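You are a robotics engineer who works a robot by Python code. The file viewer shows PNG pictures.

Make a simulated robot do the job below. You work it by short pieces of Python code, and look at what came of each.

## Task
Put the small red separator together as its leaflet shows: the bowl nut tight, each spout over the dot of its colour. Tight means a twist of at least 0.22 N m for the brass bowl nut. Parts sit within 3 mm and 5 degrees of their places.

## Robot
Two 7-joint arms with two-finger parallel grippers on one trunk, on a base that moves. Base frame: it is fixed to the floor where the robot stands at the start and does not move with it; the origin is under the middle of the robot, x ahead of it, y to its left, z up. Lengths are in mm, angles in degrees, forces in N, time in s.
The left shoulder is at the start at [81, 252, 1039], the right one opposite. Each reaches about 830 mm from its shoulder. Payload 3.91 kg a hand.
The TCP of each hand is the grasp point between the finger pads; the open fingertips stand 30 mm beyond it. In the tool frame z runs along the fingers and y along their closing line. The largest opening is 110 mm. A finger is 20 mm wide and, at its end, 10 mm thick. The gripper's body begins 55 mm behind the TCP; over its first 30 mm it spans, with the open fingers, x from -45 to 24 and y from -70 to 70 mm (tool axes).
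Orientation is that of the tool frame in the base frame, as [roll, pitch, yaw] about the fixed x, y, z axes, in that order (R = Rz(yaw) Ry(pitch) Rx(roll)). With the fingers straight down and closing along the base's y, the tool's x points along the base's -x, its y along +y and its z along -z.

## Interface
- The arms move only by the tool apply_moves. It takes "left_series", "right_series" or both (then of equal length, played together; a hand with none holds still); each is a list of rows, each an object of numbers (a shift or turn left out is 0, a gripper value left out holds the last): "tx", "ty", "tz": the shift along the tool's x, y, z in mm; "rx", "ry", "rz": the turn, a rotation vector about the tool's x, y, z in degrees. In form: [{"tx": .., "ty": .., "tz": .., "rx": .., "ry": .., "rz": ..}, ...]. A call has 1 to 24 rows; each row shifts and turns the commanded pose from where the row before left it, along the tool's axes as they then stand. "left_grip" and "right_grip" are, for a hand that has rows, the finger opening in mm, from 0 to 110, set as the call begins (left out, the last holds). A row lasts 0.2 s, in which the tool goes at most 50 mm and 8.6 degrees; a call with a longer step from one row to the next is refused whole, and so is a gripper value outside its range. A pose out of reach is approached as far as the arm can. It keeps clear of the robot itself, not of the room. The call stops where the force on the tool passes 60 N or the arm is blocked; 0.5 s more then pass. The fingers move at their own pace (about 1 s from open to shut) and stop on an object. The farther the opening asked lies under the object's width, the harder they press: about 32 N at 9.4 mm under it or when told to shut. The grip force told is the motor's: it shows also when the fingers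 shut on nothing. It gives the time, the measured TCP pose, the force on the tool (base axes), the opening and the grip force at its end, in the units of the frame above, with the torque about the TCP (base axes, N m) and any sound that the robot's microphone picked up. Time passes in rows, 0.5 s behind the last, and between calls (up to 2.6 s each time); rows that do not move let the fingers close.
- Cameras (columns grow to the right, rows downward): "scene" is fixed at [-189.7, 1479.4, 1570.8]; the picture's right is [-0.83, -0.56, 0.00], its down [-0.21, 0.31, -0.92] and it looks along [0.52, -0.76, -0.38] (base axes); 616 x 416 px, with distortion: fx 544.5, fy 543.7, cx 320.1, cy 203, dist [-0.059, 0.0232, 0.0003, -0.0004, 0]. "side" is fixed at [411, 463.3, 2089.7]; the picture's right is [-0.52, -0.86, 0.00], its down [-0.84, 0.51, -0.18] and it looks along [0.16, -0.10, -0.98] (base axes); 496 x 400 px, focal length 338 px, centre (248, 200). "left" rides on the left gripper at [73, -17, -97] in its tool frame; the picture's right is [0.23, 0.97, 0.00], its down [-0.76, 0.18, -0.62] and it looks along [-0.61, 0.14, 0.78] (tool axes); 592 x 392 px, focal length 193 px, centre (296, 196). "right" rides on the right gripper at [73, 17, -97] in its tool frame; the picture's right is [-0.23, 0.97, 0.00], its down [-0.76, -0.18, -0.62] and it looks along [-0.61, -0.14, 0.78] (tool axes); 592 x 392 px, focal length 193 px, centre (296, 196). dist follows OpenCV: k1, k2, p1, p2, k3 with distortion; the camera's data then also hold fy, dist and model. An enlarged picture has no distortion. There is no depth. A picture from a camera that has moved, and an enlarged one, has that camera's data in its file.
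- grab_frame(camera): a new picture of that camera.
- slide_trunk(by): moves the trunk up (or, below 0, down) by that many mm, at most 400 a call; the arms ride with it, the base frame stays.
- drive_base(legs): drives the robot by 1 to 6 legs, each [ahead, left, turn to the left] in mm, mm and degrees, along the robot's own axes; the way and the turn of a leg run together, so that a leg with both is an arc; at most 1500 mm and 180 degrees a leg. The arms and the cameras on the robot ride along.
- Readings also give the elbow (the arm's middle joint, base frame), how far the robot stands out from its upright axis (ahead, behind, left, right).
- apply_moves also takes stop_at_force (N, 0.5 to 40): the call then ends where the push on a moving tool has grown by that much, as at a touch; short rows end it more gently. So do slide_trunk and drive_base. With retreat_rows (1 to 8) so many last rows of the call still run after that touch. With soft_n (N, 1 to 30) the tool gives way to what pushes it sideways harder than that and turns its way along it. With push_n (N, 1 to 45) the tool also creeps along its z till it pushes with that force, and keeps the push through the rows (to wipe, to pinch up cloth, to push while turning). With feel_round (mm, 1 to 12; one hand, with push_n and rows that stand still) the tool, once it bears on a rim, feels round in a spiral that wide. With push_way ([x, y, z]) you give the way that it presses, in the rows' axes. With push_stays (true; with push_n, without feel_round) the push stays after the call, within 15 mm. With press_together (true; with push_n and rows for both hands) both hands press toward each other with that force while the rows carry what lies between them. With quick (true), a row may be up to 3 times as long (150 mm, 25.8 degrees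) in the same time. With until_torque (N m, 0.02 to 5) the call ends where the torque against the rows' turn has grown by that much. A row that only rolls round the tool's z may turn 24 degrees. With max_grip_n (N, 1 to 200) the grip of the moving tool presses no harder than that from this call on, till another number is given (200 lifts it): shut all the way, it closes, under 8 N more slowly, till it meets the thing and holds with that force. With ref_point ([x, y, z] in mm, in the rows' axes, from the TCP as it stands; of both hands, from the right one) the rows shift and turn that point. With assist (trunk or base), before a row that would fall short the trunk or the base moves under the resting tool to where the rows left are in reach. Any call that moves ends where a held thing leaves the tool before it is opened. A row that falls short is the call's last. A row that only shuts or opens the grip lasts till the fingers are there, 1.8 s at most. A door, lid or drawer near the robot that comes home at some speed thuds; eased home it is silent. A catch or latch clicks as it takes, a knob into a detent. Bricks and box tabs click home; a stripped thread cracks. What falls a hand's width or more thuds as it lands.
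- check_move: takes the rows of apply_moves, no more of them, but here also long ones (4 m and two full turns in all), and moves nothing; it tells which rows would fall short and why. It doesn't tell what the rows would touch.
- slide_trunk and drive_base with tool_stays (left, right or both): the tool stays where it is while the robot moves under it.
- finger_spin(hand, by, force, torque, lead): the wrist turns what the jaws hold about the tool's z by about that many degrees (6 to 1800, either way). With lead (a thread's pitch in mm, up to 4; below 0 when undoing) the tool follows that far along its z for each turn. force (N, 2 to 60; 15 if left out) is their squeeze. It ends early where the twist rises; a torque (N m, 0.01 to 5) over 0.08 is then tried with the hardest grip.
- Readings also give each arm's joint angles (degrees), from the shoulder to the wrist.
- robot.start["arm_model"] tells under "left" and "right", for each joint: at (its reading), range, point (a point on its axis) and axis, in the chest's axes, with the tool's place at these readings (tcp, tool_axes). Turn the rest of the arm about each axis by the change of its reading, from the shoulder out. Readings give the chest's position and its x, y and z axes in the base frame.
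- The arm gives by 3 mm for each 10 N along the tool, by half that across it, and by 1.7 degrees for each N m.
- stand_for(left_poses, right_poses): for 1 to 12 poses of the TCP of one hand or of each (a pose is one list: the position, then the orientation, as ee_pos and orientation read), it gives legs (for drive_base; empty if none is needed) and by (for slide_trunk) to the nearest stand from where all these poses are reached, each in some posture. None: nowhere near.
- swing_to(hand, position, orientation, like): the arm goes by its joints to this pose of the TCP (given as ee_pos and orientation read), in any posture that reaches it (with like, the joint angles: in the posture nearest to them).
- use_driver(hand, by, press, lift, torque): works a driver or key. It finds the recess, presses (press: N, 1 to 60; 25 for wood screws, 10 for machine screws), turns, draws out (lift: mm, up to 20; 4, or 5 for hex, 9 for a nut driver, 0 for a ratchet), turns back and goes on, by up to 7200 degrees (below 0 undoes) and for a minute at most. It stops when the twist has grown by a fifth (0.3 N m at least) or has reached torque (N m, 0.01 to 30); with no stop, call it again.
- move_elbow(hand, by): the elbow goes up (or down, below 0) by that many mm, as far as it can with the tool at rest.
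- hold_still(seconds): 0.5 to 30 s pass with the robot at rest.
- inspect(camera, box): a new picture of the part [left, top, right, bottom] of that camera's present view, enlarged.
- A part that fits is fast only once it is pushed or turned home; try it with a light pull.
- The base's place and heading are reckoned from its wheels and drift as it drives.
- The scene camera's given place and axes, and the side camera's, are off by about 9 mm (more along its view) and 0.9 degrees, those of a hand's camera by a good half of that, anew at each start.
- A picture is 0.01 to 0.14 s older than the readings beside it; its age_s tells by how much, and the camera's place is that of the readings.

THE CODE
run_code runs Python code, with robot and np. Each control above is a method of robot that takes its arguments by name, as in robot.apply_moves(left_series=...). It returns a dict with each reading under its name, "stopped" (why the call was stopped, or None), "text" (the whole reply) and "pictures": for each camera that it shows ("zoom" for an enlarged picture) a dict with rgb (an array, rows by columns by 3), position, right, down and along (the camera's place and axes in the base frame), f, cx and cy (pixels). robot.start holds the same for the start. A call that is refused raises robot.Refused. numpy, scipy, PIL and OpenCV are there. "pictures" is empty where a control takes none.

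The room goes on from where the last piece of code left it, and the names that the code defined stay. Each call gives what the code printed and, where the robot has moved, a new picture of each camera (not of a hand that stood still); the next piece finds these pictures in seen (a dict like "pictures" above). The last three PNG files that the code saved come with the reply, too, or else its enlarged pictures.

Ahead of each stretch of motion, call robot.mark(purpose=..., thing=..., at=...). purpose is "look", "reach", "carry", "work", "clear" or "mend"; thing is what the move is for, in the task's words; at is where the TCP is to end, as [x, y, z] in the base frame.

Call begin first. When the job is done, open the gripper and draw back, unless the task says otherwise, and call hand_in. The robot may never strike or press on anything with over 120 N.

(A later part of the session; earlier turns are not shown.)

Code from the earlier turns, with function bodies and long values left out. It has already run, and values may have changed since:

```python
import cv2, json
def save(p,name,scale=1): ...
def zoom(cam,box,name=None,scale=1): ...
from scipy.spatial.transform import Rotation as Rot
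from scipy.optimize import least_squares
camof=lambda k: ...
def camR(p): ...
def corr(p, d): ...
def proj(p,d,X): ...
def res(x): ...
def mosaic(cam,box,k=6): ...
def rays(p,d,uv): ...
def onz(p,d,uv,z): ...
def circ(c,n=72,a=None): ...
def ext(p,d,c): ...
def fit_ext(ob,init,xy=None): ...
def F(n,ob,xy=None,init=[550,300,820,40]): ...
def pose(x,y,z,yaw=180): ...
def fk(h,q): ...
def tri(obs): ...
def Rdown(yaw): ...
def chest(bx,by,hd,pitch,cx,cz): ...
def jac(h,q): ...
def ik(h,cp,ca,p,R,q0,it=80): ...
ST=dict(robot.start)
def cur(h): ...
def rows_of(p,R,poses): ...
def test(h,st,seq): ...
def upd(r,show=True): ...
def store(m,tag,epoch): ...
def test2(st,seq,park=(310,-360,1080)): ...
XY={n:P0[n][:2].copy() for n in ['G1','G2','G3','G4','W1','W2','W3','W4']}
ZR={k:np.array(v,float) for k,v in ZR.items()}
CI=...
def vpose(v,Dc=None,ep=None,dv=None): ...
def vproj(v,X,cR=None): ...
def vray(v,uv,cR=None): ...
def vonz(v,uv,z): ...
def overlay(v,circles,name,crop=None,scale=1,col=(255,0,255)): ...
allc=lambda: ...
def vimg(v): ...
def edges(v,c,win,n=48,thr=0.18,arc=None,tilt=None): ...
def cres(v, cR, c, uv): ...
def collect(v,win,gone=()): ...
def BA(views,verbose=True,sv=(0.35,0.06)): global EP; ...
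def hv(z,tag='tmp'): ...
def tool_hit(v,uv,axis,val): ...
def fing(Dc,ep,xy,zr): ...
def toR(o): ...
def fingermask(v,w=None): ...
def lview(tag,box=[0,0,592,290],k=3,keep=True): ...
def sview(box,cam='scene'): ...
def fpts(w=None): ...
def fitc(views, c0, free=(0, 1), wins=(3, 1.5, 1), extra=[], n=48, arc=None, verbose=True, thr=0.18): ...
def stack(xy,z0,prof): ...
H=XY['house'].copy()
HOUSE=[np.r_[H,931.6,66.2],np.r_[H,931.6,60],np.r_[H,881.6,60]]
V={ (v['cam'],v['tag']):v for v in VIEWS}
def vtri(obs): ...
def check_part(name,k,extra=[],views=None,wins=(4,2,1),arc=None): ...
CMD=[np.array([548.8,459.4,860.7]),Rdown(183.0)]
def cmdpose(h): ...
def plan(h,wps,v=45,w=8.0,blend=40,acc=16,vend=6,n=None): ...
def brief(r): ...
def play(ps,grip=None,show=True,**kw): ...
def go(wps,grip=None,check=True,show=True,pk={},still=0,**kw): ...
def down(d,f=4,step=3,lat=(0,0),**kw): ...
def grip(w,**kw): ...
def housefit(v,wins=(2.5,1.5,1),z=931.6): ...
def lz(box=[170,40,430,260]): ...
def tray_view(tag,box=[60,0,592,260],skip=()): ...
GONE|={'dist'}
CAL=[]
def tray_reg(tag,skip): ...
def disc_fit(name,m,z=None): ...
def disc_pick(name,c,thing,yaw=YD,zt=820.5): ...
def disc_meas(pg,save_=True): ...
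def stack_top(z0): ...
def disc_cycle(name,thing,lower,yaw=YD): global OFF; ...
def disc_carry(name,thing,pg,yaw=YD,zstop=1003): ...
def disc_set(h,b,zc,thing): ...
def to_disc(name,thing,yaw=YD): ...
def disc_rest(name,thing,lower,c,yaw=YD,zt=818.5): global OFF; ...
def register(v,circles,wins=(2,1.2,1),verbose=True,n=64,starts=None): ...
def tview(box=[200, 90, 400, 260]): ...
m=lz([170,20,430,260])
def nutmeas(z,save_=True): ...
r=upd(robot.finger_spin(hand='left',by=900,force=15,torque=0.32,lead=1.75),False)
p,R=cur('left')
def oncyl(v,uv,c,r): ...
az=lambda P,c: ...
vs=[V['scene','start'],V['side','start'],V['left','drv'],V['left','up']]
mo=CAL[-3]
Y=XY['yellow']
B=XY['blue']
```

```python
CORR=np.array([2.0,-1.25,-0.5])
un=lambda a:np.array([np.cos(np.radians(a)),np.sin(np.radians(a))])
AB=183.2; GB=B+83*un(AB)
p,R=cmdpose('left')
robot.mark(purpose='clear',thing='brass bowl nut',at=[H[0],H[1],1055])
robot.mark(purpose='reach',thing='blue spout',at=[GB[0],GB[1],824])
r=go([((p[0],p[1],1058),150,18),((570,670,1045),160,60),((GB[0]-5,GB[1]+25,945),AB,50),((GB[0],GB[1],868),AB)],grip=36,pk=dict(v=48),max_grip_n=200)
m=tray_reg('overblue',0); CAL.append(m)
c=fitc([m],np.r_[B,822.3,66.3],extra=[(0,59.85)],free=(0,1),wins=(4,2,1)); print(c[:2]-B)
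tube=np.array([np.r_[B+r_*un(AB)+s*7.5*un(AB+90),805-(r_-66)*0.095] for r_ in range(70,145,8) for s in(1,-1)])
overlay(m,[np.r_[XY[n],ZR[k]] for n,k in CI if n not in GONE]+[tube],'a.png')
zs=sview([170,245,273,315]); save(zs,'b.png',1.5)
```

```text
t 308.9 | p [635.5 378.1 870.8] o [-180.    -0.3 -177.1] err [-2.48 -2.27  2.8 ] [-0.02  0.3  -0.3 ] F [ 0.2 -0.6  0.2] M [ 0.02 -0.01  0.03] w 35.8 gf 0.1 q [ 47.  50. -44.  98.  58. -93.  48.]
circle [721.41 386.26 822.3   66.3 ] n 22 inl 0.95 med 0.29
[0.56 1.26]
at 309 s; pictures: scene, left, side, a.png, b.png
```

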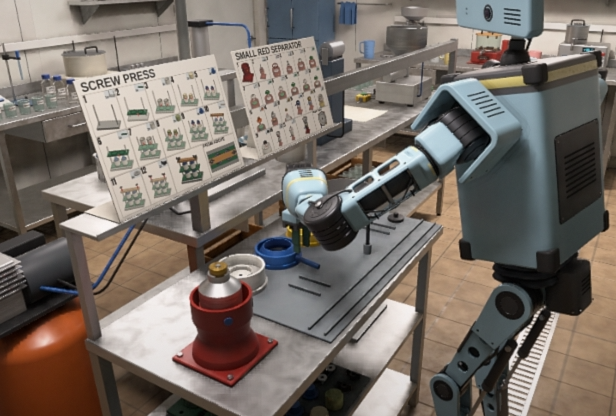

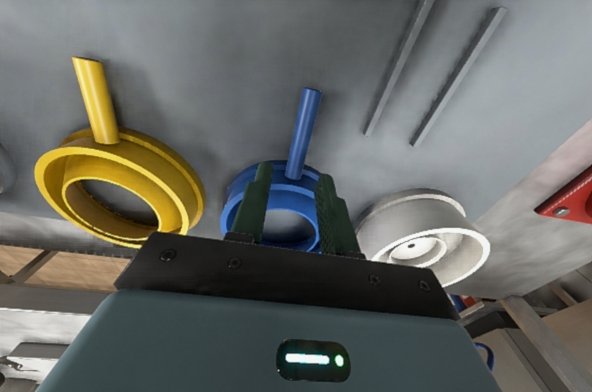

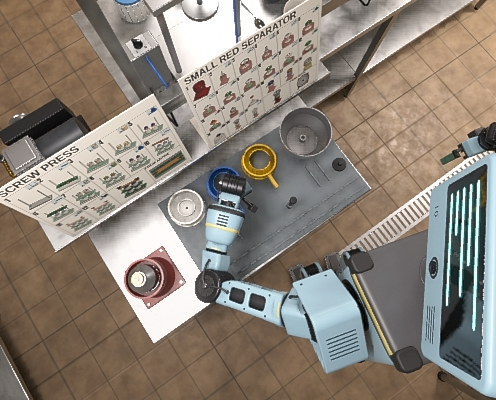

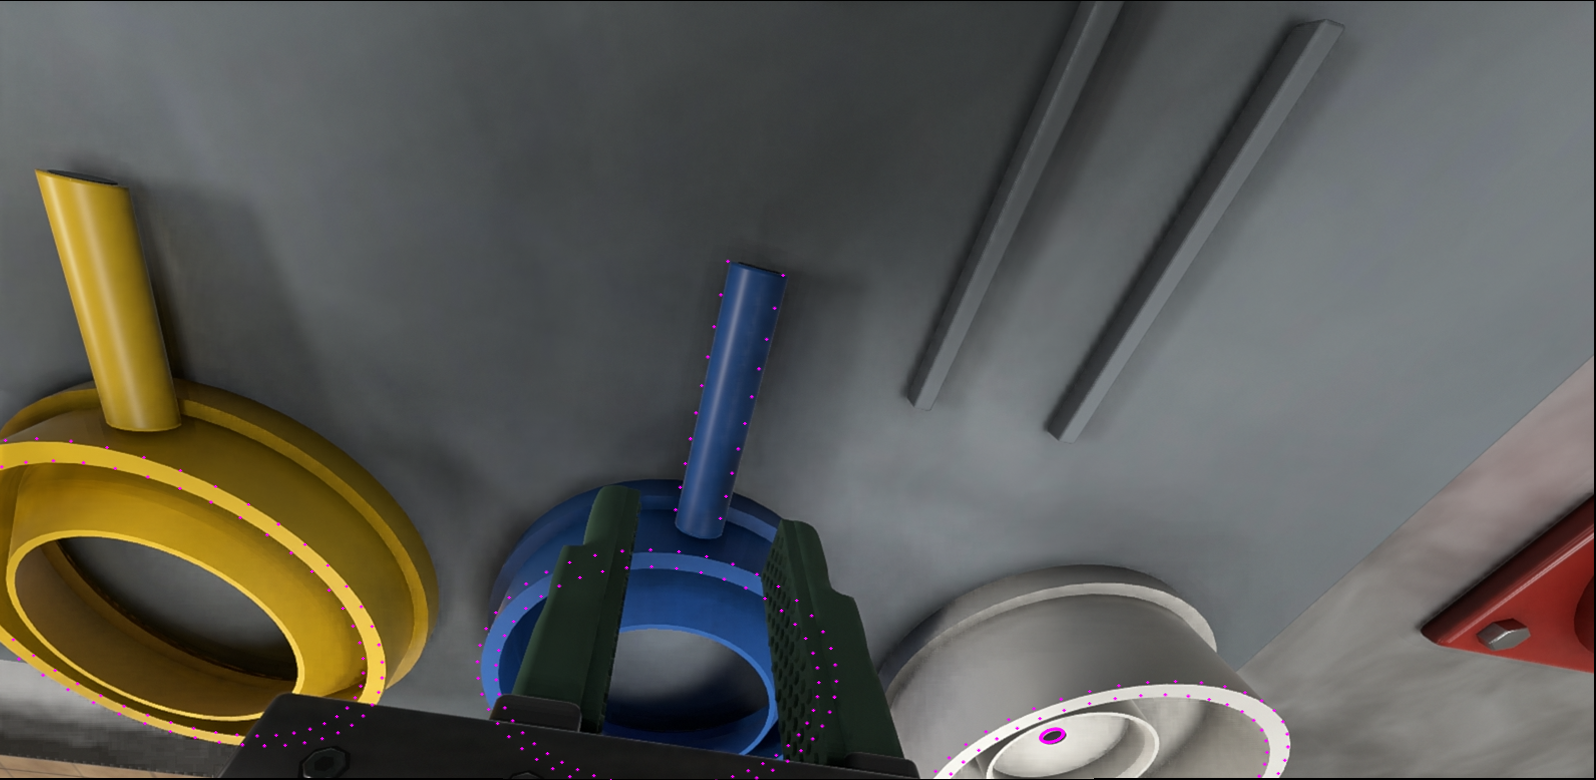

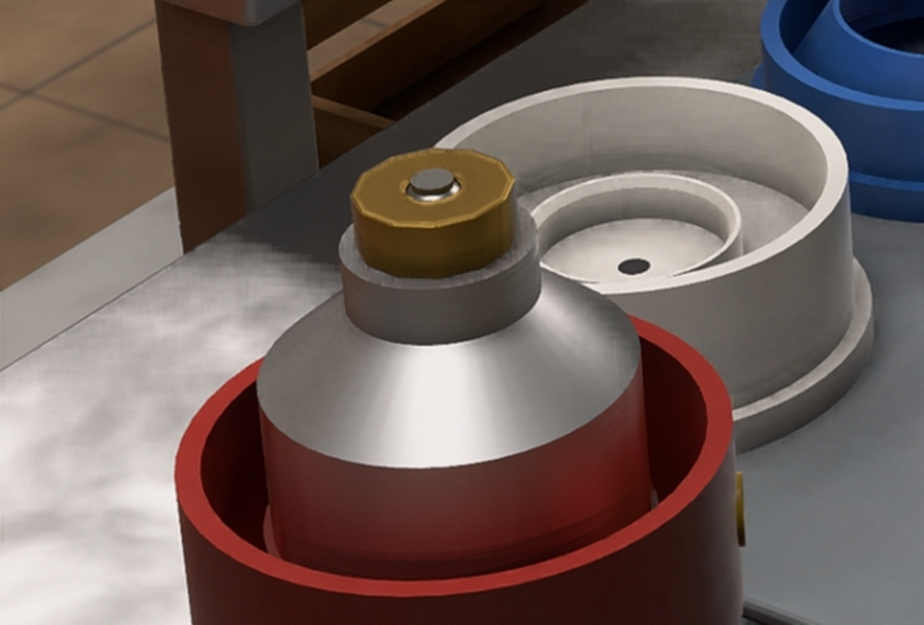

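```python
tg=GB+[0.6,2.0]
r=go([((*tg,848),AB,6),((*tg,821),AB)],pk=dict(v=18))
r=grip(0)
assert 12<ST['left_grip_width']<17
pg=cur('left')[0]; GONE.add('blue')
TB=H+83*un(145.9)
robot.mark(purpose='carry',thing='blue spout',at=[TB[0],TB[1],962])
r=go([((*tg,850),AB)],pk=dict(v=15))
p,R=cur('left'); dz=p[2]-pg[2]
SP=[(0,70.6),(11,70.6),(37.7,66.3),(37.7,59.85),(43.8,42.1)]
zs=sview([235,215,338,285]); zl=hv(zoom('left',[180,60,420,260]))
overlay(zs,stack(B,784.6+dz,SP),'a.png',scale=2); overlay(zl,stack(B,784.6+dz,SP),'b.png',scale=1.5)
```

```text
t 310.1 | p [638.3 379.6 823.1] o [-180.    -0.3 -177.1] err [-0.28 -2.77  2.1 ] [-0.02  0.3  -0.3 ] F [ 0.2 -0.2  0.4] M [ 0.04  0.   -0.02] w 35.8 gf 0.0 q [ 45.  48. -45.  93.  55. -87.  45.]
t 310.9 | p [638.2 379.6 823.1] o [-180.    -0.3 -177.1] err [-0.38 -2.77  2.1 ] [-0.02  0.3  -0.3 ] F [ 0.3  0.7 -0.1] M [ 0.02  0.   -0.03] w 15.1 gf 32.2 q [ 45.  48. -45.  93.  55. -87.  45.]
    {'left_mean force': [0.1, 0.31, -0.24]}
t 311.9 | p [636.7 381.7 851.6] o [-179.9   -0.3 -177.1] err [-1.88 -0.67  1.6 ] [-0.12  0.29 -0.3 ] F [ 0.7  0.1 -1.2] M [-0.02  0.08 -0.02] w 15.1 gf 32.0 q [ 46.  50. -44.  96.  57. -91.  47.]
at 312 s; pictures: scene, left, side, a.png, b.png
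```

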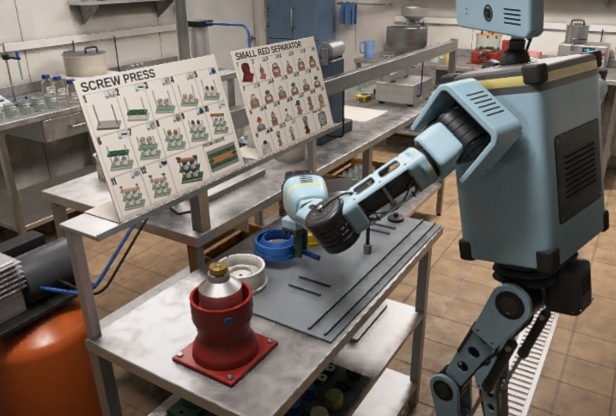

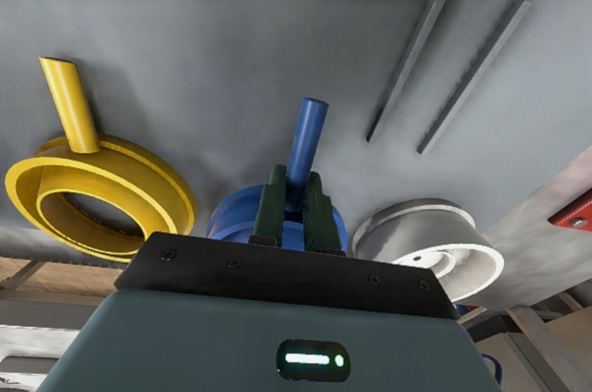

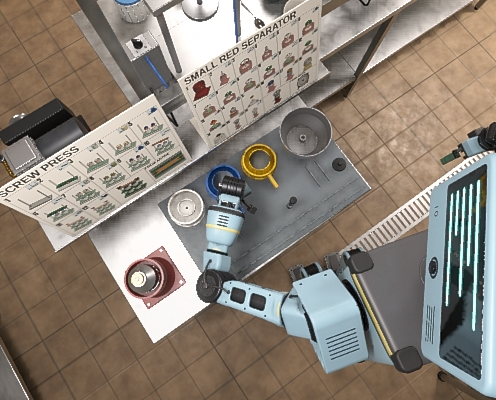

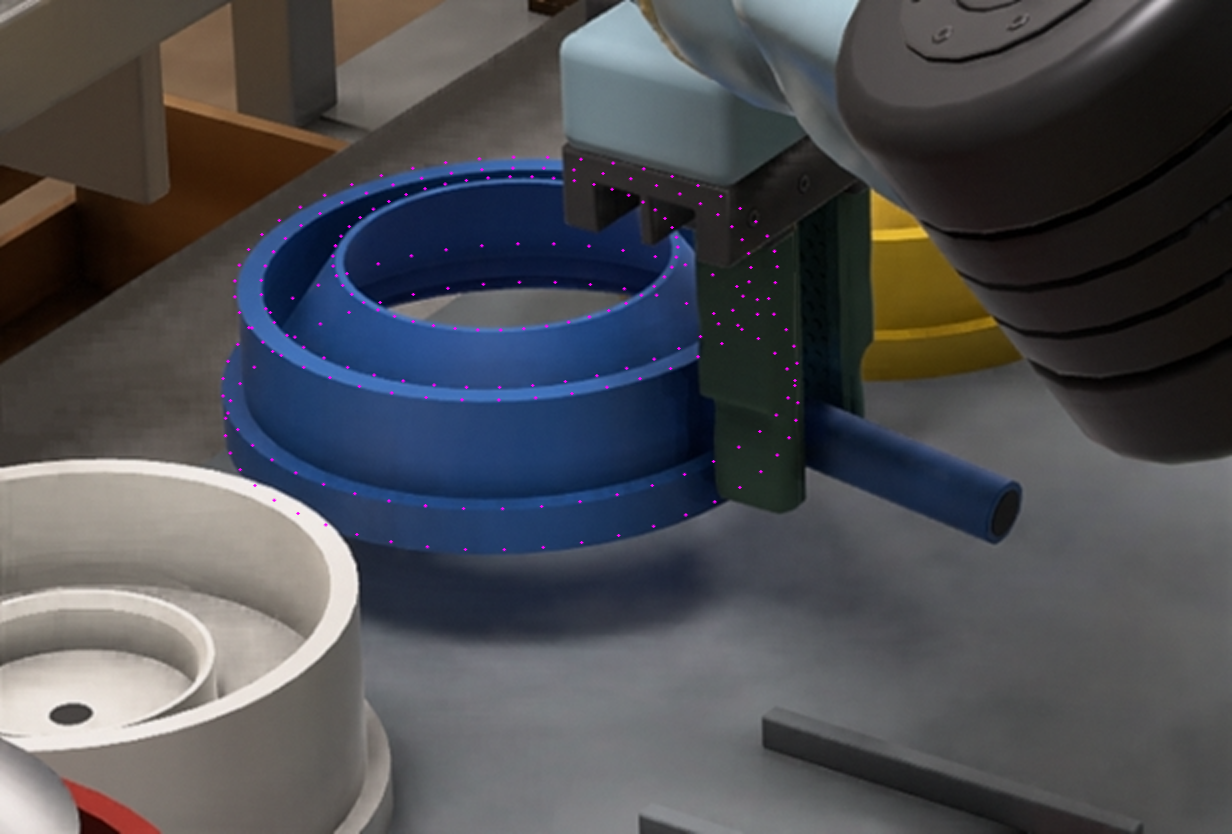

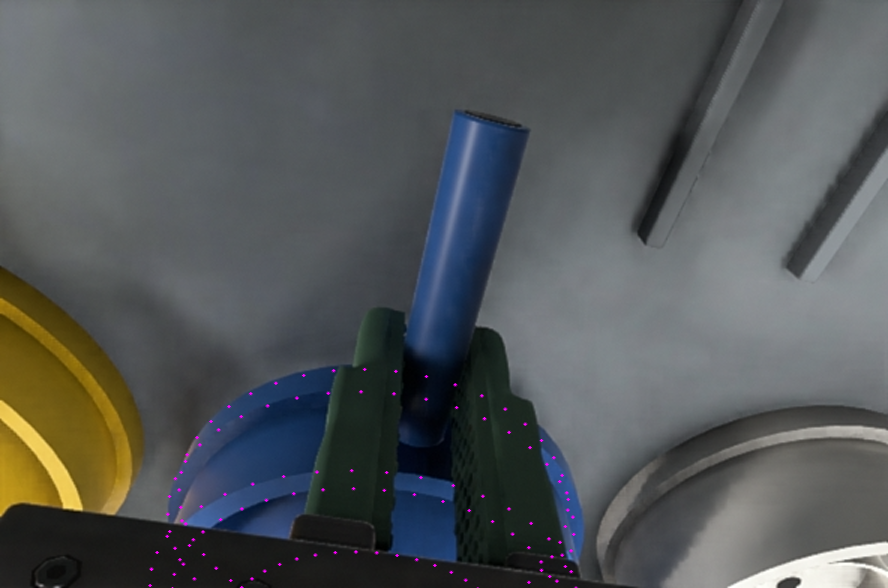

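```python
YB=146.1; T=np.array([478.5,831.3])
r=go([((tg[0]-6,tg[1]+3,912),AB,30),((515,690,1066),156,60),((*T,1068),YB,22),((*T,978),YB)],pk=dict(v=42))
p,R=cur('left'); dz=p[2]-pg[2]; print('bottom',784.6+dz)
zs=sview([170,240,273,335]); m=lz([130,60,460,270]); zu=sview([110,235,195,325],'side')
overlay(zs,stack(H,784.6+dz,SP)+HOUSE[:1],'a.png',scale=2); overlay(m,stack(H,784.6+dz,SP)+HOUSE[:1],'b.png'); overlay(zu,stack(H,784.6+dz,SP),'c.png',scale=2)
```

```text
t 316.0 | p [479.3 829.9 978.1] o [179.9  -0.2 145.9] err [ 0.8 -1.4  0.1] [ 0.19  0.11 -0.2 ] F [-0.1  0.8 -0.2] M [ 0.05  0.04 -0.02] w 15.1 gf 32.2 q [ 48. 108. -72.  77. 114. -61. -57.]
bottom 939.6
at 316 s; pictures: scene, left, side, a.png, b.png, c.png
```

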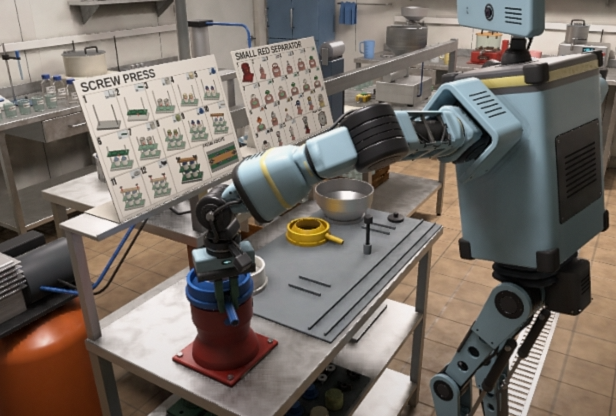

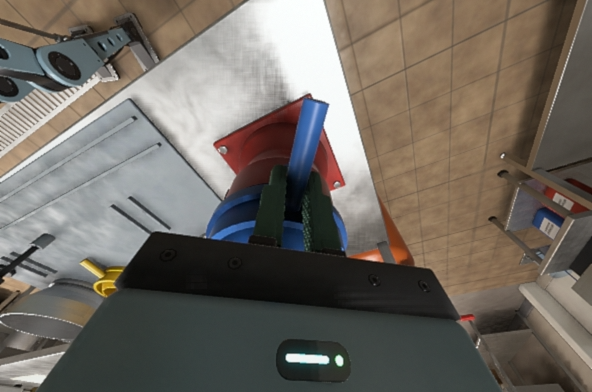

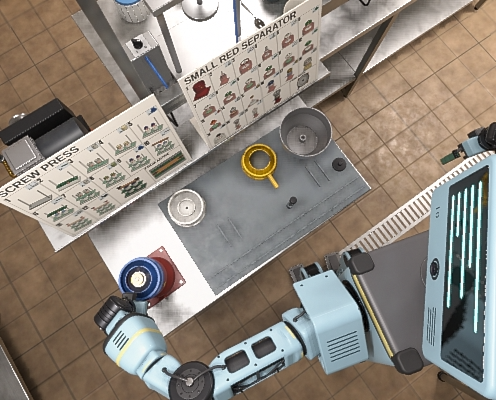

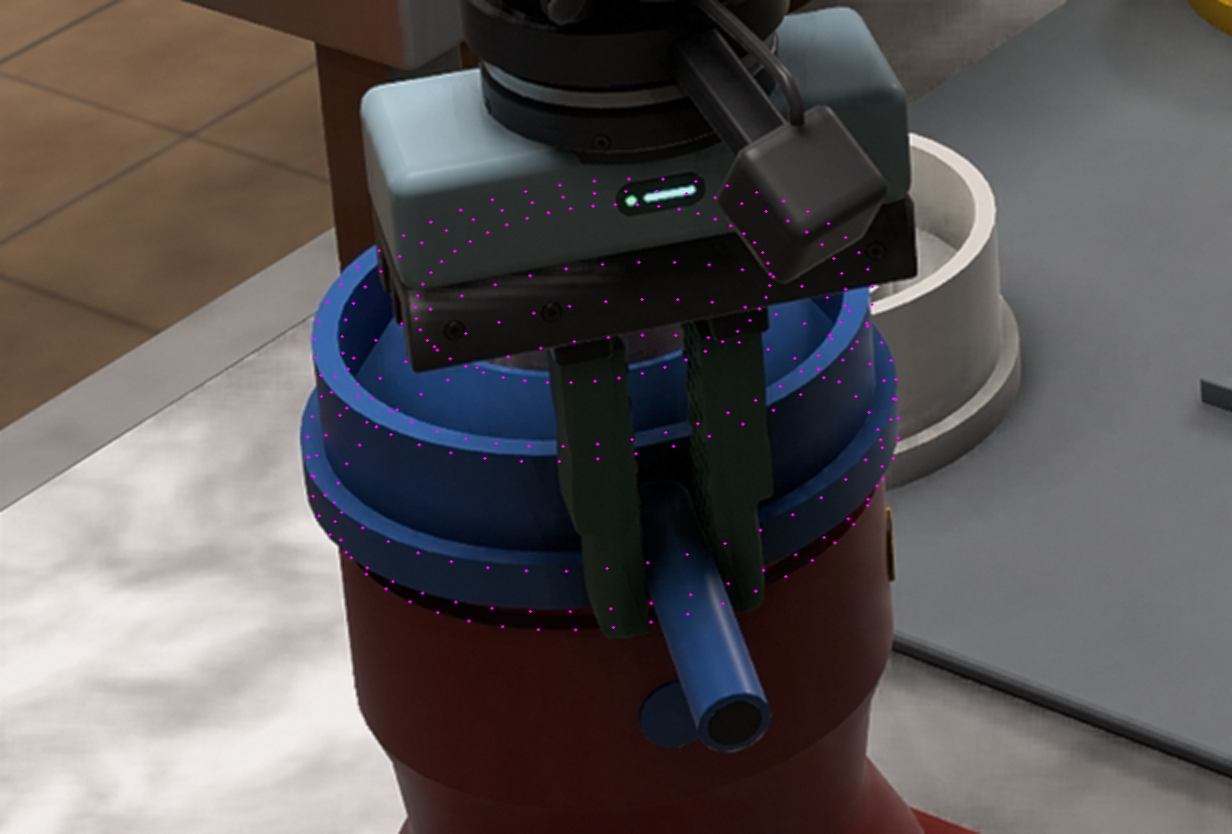

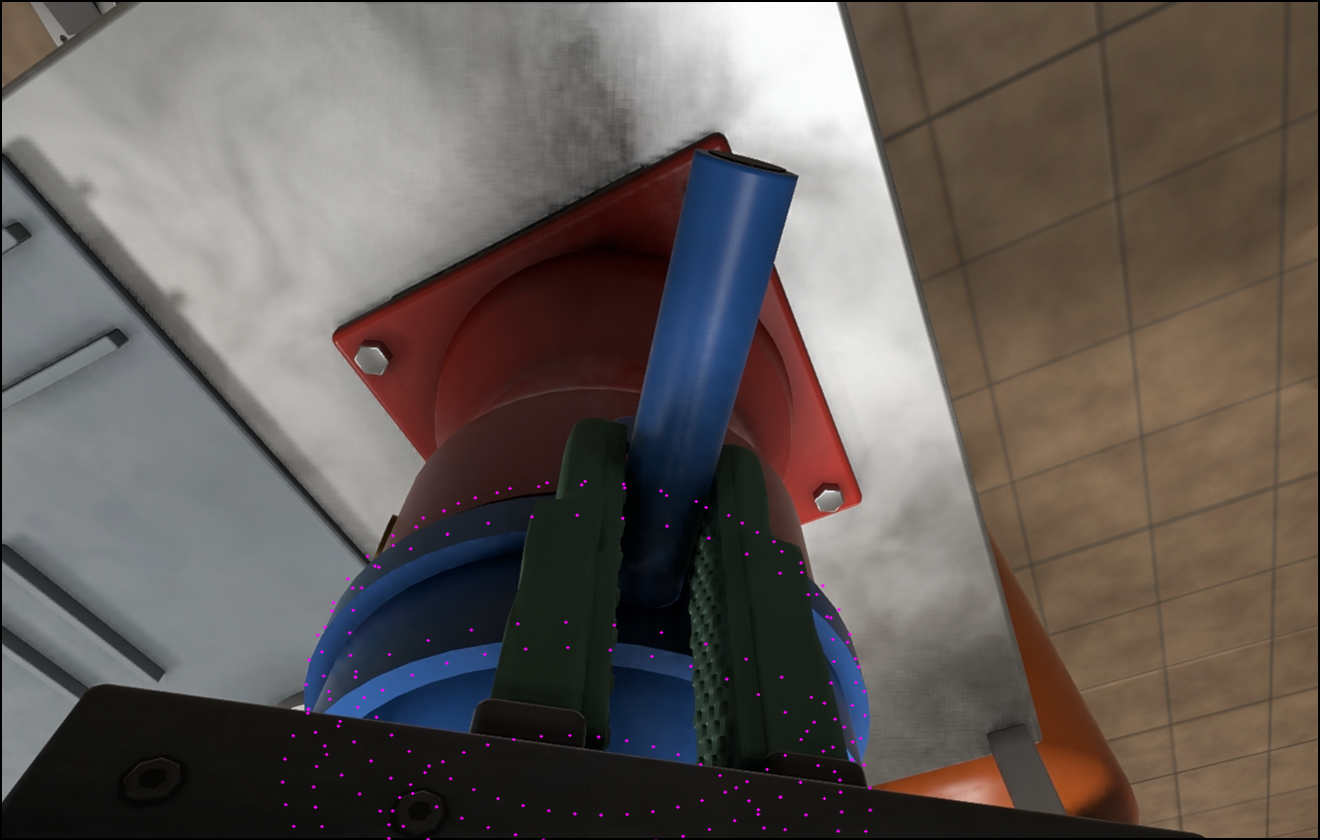

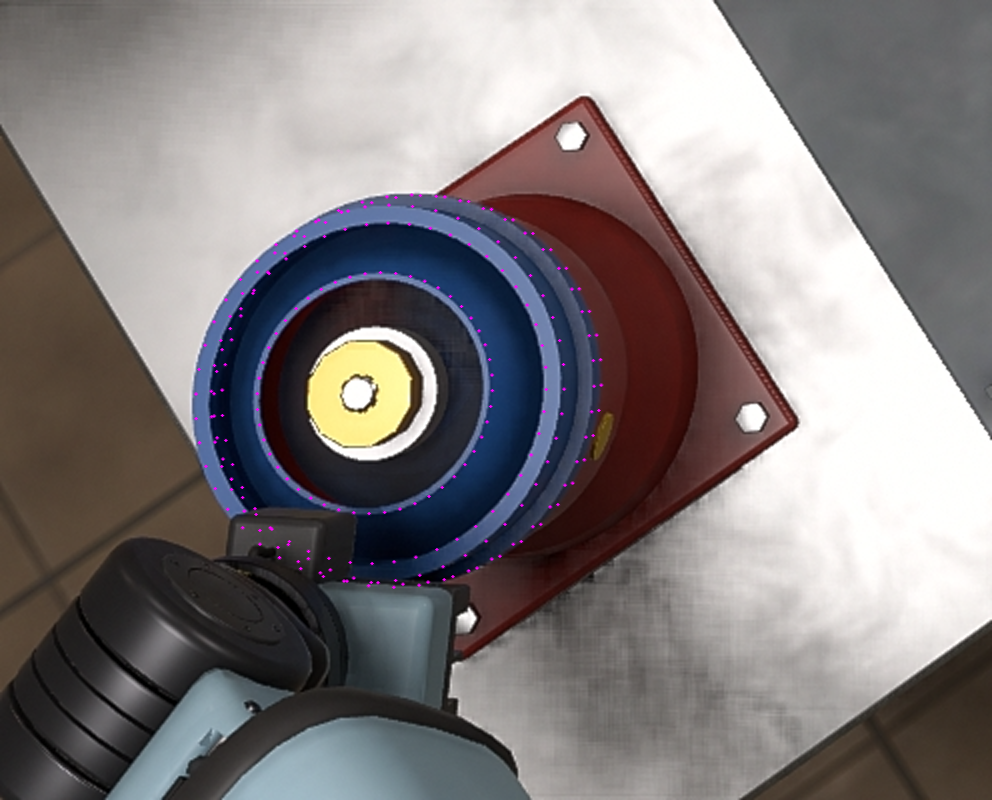

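```python
_circ0=circ
def circ(c,n=72,a=None):
    if len(c)==4: return _circ0(c,n,a)
    a=np.linspace(0,2*np.pi,n,endpoint=False) if a is None else a
    Q=Rot.from_rotvec([c[4],c[5],0],degrees=True).as_matrix()
    return np.array(c[:3])+np.c_[c[3]*np.cos(a),c[3]*np.sin(a),np.zeros(len(a))]@Q.T
def body(x,prof):
    Q=Rot.from_rotvec([x[3],x[4],0],degrees=True).as_matrix()
    return [np.r_[x[:3]+Q[:,2]*dz,r,x[3],x[4]] for dz,r in prof]
def tres(v,cR,c,uv):
    Q=Rot.from_rotvec([c[4],c[5],0],degrees=True).as_matrix(); o,w=vray(v,uv,cR); o=Q.T@(o-c[:3]); w=w@Q
    P=o+w*(-o[2]/w[:,2])[:,None]; a=np.arctan2(P[:,1],P[:,0])
    u=vproj(v,circ(c,a=a),cR); t=vproj(v,circ(c,a=a+1e-3),cR)-u; t/=np.linalg.norm(t,axis=1)[:,None]
    return (uv-u)[:,0]*t[:,1]-(uv-u)[:,1]*t[:,0]
def fitb(views,x0,prof,wins=(2.5,1.5,1,.8),n=72,tilt_sig=2.0):
    x=np.array(x0,float)
    if len(x)==3: x=np.r_[x,0,0]
    cRs=[vpose(v) for v in views]
    for win in wins:
        E=[(j,i,edges(v,c,win,n=n)) for j,v in enumerate(views) for i,c in enumerate(body(x,prof))]; E=[e for e in E if len(e[2])>4]
        def rs(y):
            L=body(y,prof); return np.r_[np.concatenate([tres(views[j],cRs[j],L[i],e) for j,i,e in E]),y[3:]/tilt_sig*0.5]
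        s=least_squares(rs,x,loss='cauchy',f_scale=0.4); x=s.x
    print('body off',x[:2]-H,'z %.1f'%x[2],'tilt',x[3:],'n',len(s.fun),'inl %.2f'%np.mean(np.abs(s.fun)<0.7),'med %.2f'%np.median(np.abs(s.fun)))
    return x
def showb(v,x,prof,name,scale=2,extra=[]): overlay(v,[circ(c,48) for c in body(x,prof)]+extra,name,scale=scale)
SPF=[(11.3,70.6),(37.7,66.3),(37.7,59.85),(43.8,42.15),(43.7,39.8)]
x=fitb([zs,zu],np.r_[H+[0.8,0],940.5],SPF)
showb(zs,x,SPF,'a.png'); showb(zu,x,SPF,'c.png')
tip=oncyl(zs,(734/2,722/2),x[:2],143); print('tube bearing',tip)
```

```text
body off [0.32 0.7 ] z 941.5 tilt [ 0.08 -0.19] n 534 inl 0.74 med 0.18
tube bearing (np.float64(146.1036964700285), np.float64(953.6660987936605))
at 316 s; pictures: a.png, c.png
```

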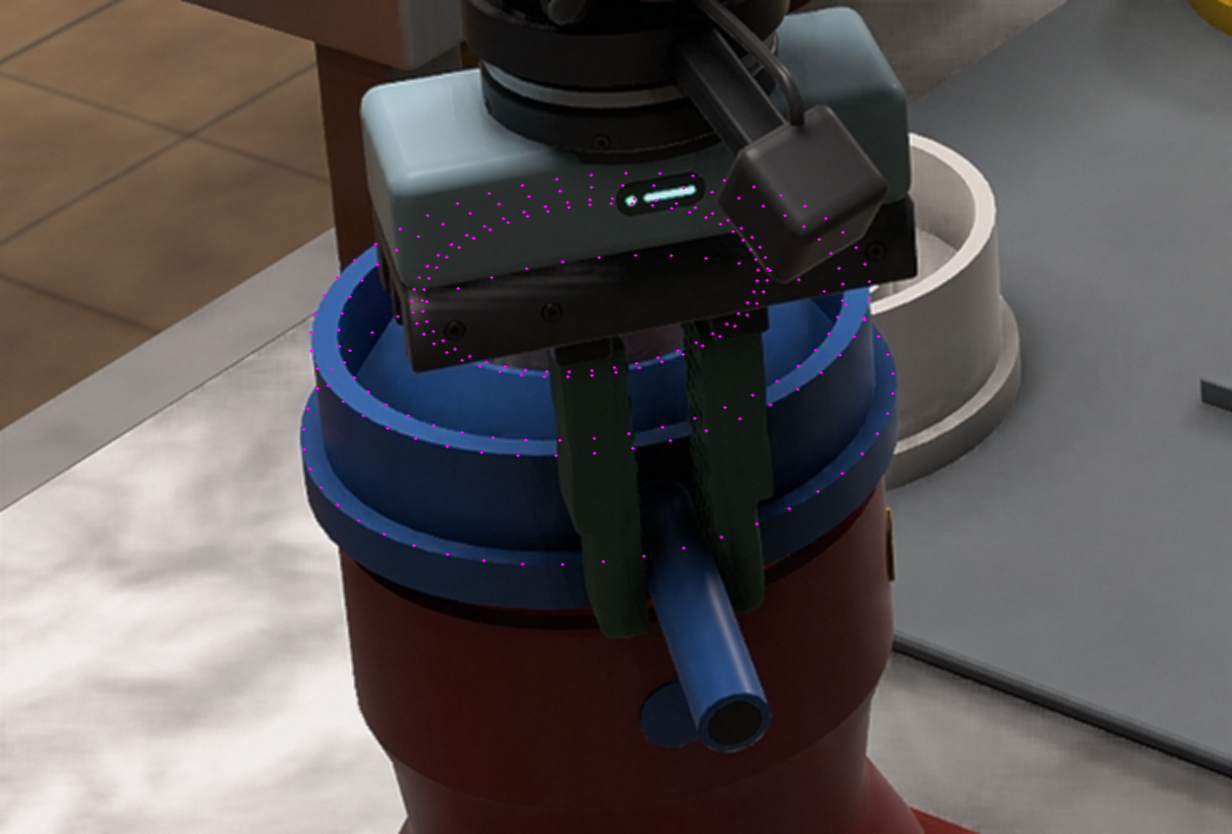

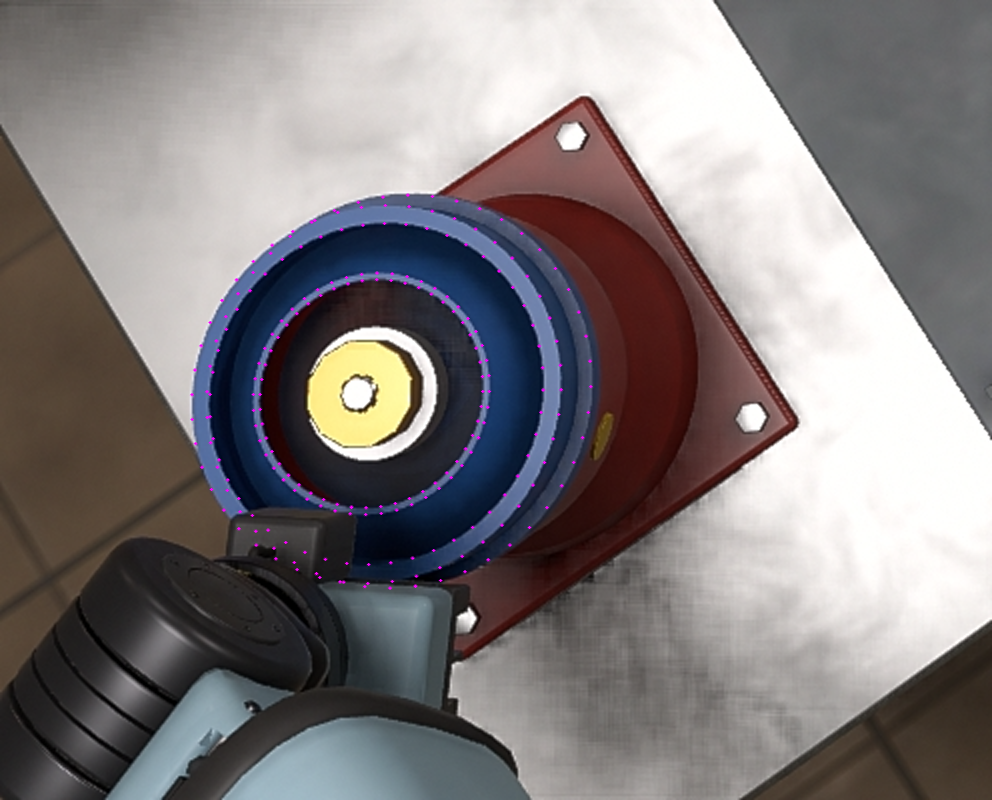

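```python
r=down(24,f=3,step=2,lat=(-0.3,-0.6))
p,R=cur('left'); zb=941.5+p[2]-978.1; print('bottom',zb)
zs=sview([170,240,273,335]); zu=sview([110,235,195,325],'side')
x=fitb([zs,zu],np.r_[H,zb],SPF); showb(zs,x,SPF,'a.png')
```

```text
t 318.7 | p [477.5 829.5 961.3] o [-179.9    0.2  145.9] err [-0.7 -1.2 -0. ] [-0.19 -0.11 -0.2 ] F [0.3 0.1 0.3] M [0.03 0.04 0.07] w 15.1 gf 31.9 q [ 48. 107. -74.  76. 115. -59. -58.]
    {'stopped in row 11 (left hand)': "the force on the tool changed by as much as was asked; the commanded pose now lies on the row's line, as far along as the tool got"}
bottom 924.6999999999999
body off [-0.77 -0.68] z 924.5 tilt [-0.4  -0.37] n 522 inl 0.74 med 0.21
at 319 s; pictures: scene, left, side, a.png
```

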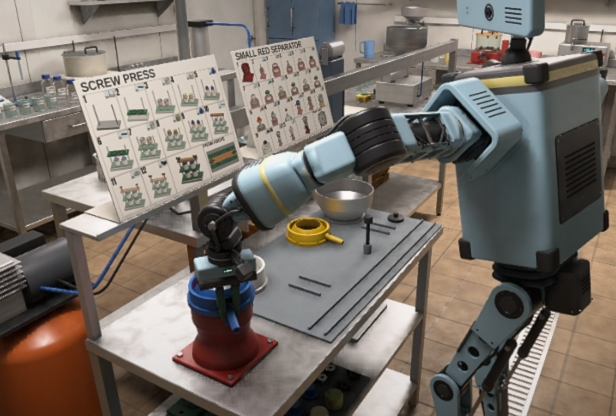

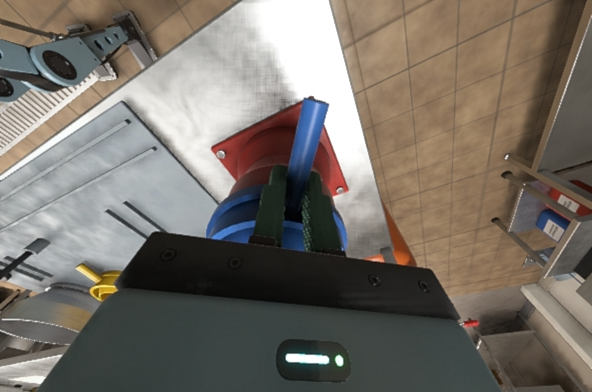

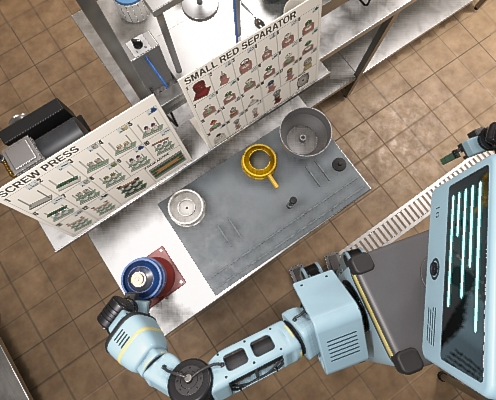

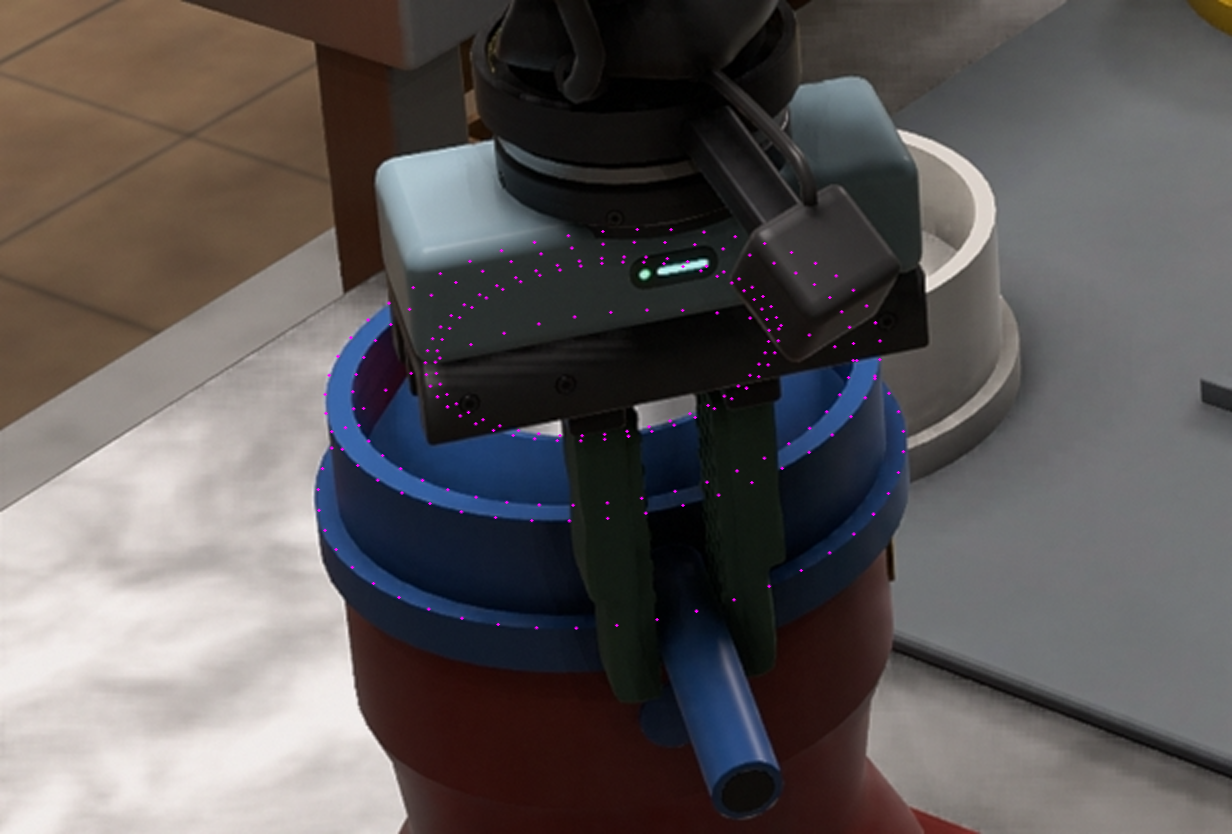

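```python
robot.mark(purpose='clear',thing='blue spout',at=[T[0],T[1],1060])
r=grip(36)
zs=sview([170,240,273,335]); zu=sview([110,235,195,325],'side')
x=fitb([zs,zu],np.r_[H,924],SPF)
assert x[2]<925.5 and np.linalg.norm(x[3:])<1.2
AY=183.3; GY=Y+83*un(AY); p,R=cmdpose('left')
robot.mark(purpose='reach',thing='yellow spout',at=[GY[0],GY[1],824])
r=go([((p[0],p[1],1052),None,35),((520,670,1050),156,60),((GY[0]-8,GY[1]+30,965),AY,55),((GY[0],GY[1],868),AY)],pk=dict(v=48))
m=tray_reg('overyellow',0); CAL.append(m)
cy=fitc([m],np.r_[Y,822.3,66.3],extra=[(0,59.85)],free=(0,1),wins=(4,2,1)); print(cy[:2]-Y)
tube=np.array([np.r_[Y+r_*un(AY)+s*7.5*un(AY+90),805-(r_-66)*0.15] for r_ in range(70,127,8) for s in(1,-1)])
overlay(m,[np.r_[XY[n],ZR[k]] for n,k in CI if n not in GONE]+[tube],'a.png')
zs=sview([170,240,273,335]); zu=sview([110,235,195,325],'side')
xb=fitb([zs,zu],np.r_[H,924],SPF); showb(zs,xb,SPF,'b.png',1.5); showb(zu,xb,SPF,'c.png')
```

```text
t 319.2 | p [477.4 829.5 961.2] o [-179.9    0.2  145.9] err [-0.8 -1.2 -0.1] [-0.19 -0.11 -0.2 ] F [-0.3  0.6  0.2] M [0.01 0.   0.01] w 36.1 gf 0.0 q [ 48. 107. -74.  76. 115. -59. -58.]
    {'left_mean force': [-0.08, -0.34, -0.16]}
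body off [-0.88 -0.06] z 923.5 tilt [0.34 0.21] n 533 inl 0.74 med 0.22
t 323.5 | p [645.5 213.5 868.8] o [-180.     0.  -176.9] err [-1.85 -1.53  0.8 ] [-0.  -0.  -0.2] F [ 0.7  0.3 -0.9] M [-0.03  0.04  0.03] w 36.1 gf 0.1 q [ 64.  31. -64.  89.  57. -92.  64.]
circle [730.35 221.84 822.3   66.3 ] n 23 inl 1.00 med 0.27
[0.13 2.03]
body off [-0.73 -0.46] z 923.9 tilt [-0.05 -0.06] n 649 inl 0.83 med 0.18
at 324 s; pictures: scene, left, side, a.png, b.png, c.png
```

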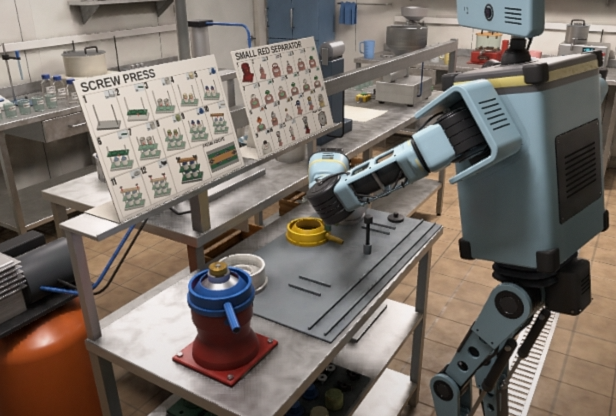

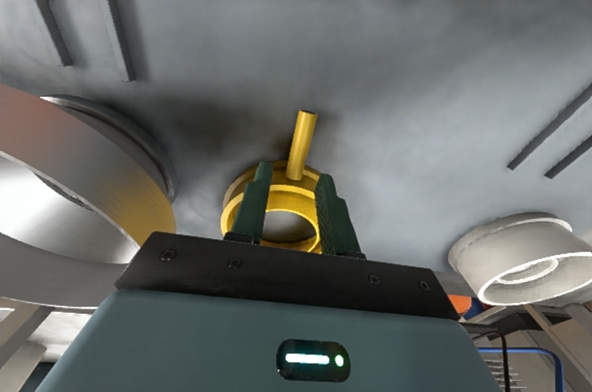

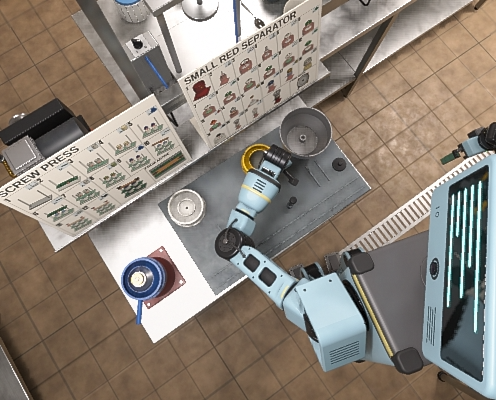

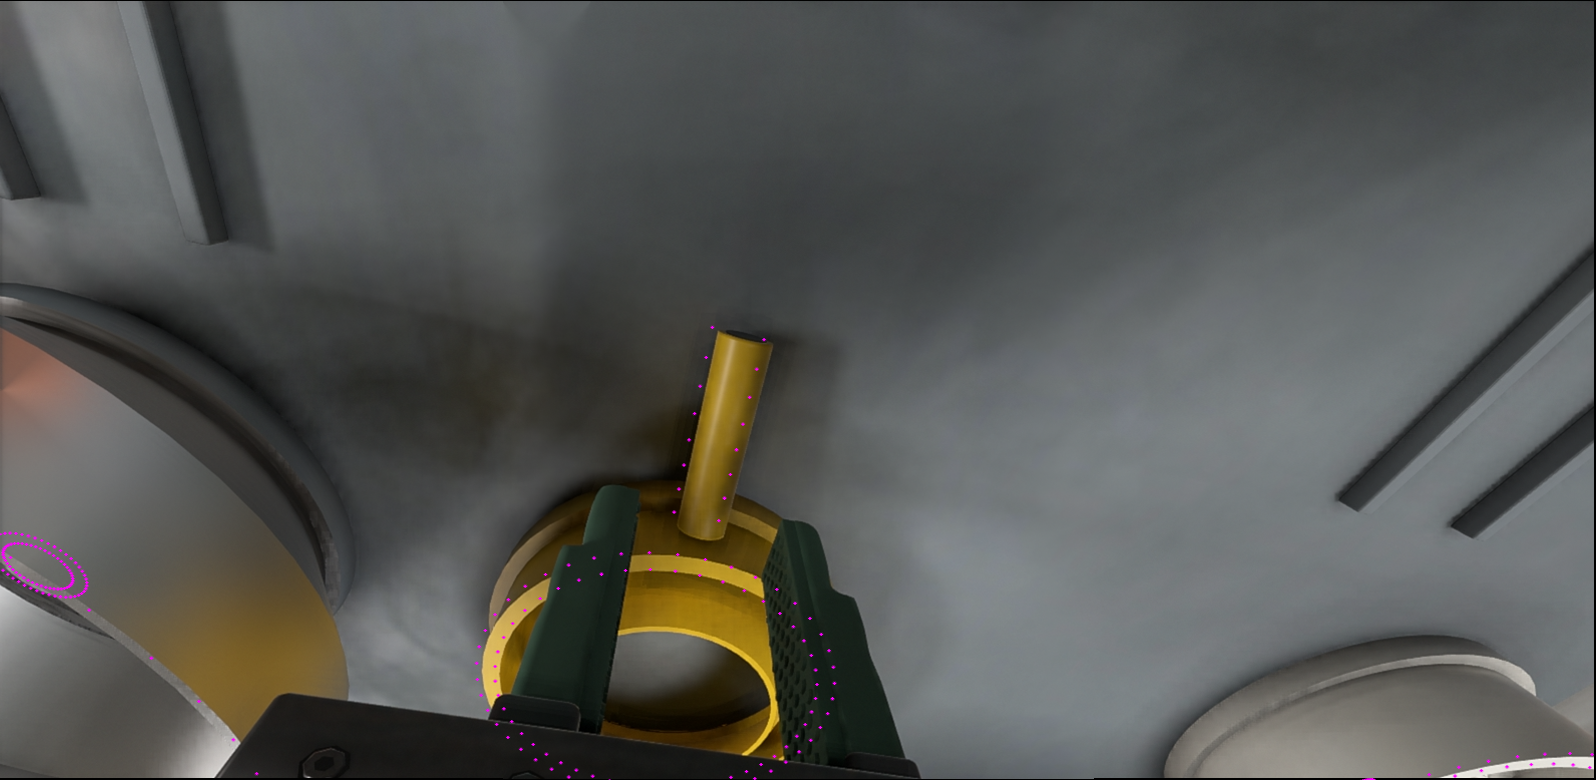

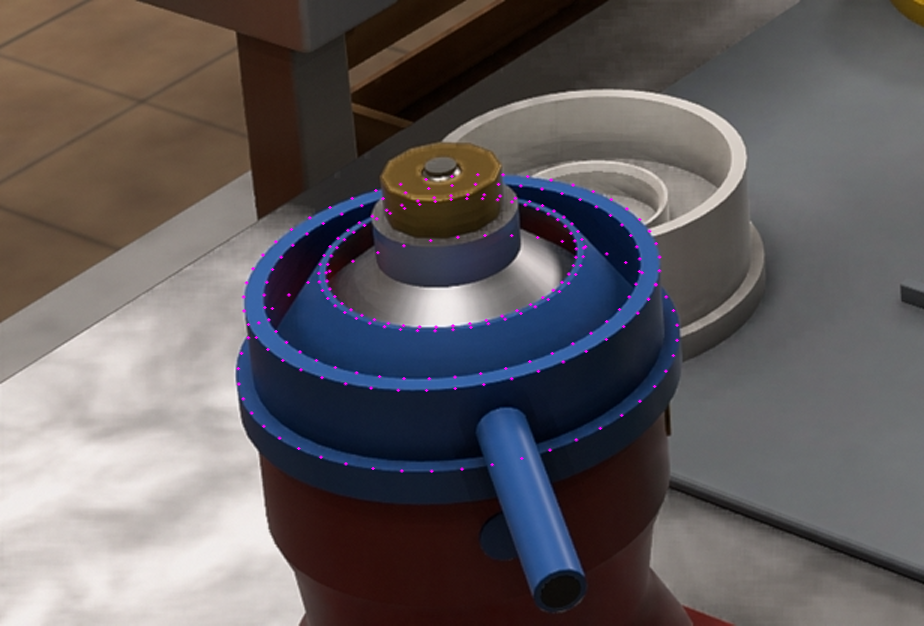

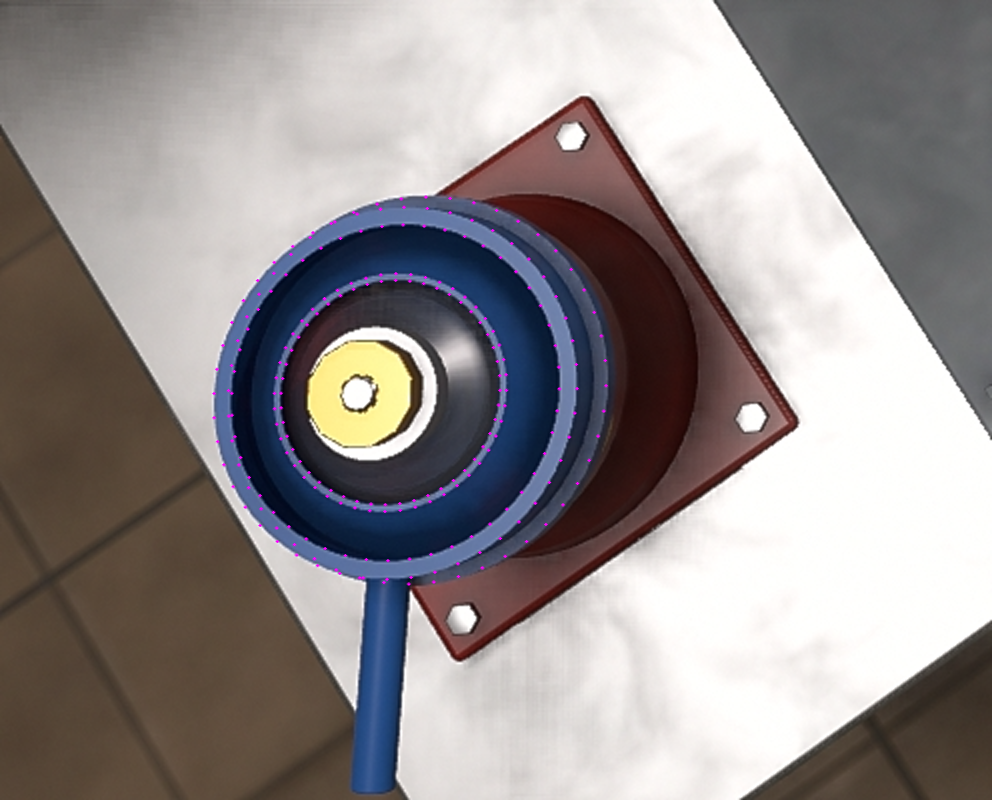

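```python
import inspect as _i
print(GY, AY, Y, H)
print(cur('left'), cmdpose('left'))
```

```text
[647.35 215.03] 183.3 [730.22 219.81] [546.84 785.88]
(array([645.5, 213.5, 868.8]), array([[-1.  , -0.05,  0.  ],
       [-0.05,  1.  , -0.  ],
       [ 0.  , -0.  , -1.  ]])) (array([647.35, 215.03, 868.  ]), array([[-1.  , -0.06, -0.  ],
       [-0.06,  1.  ,  0.  ],
       [-0.  ,  0.  , -1.  ]]))
at 324 s; pictures: none, as the robot has not moved
```

```python
tg=GY+np.array([0.4,2.3])
robot.mark(purpose="reach",thing="yellow spout",at=[float(tg[0]),float(tg[1]),821.5])
r=go([((*tg,848),AY,6),((*tg,821.5),AY)],pk=dict(v=18))
r=grip(0)
```

```text
t 324.7 | p [644.5 216.  821.6] o [-179.9    0.1 -176.9] err [-3.25 -1.33  0.1 ] [-0.09 -0.11 -0.2 ] F [ 0.2 -1.1 -0.1] M [ 0.    0.02 -0.04] w 36.1 gf 0.0 q [ 60.  30. -65.  84.  54. -87.  61.]
t 325.5 | p [644.4 216.  821.6] o [-179.9    0.1 -176.9] err [-3.35 -1.33  0.1 ] [-0.09 -0.11 -0.2 ] F [0.8 0.3 0.2] M [0.06 0.02 0.05] w 15.2 gf 32.3 q [ 60.  30. -65.  84.  54. -87.  61.]
    {'left_mean force': [-0.06, -0.11, 0.1]}
at 326 s; pictures: scene, left, side
```

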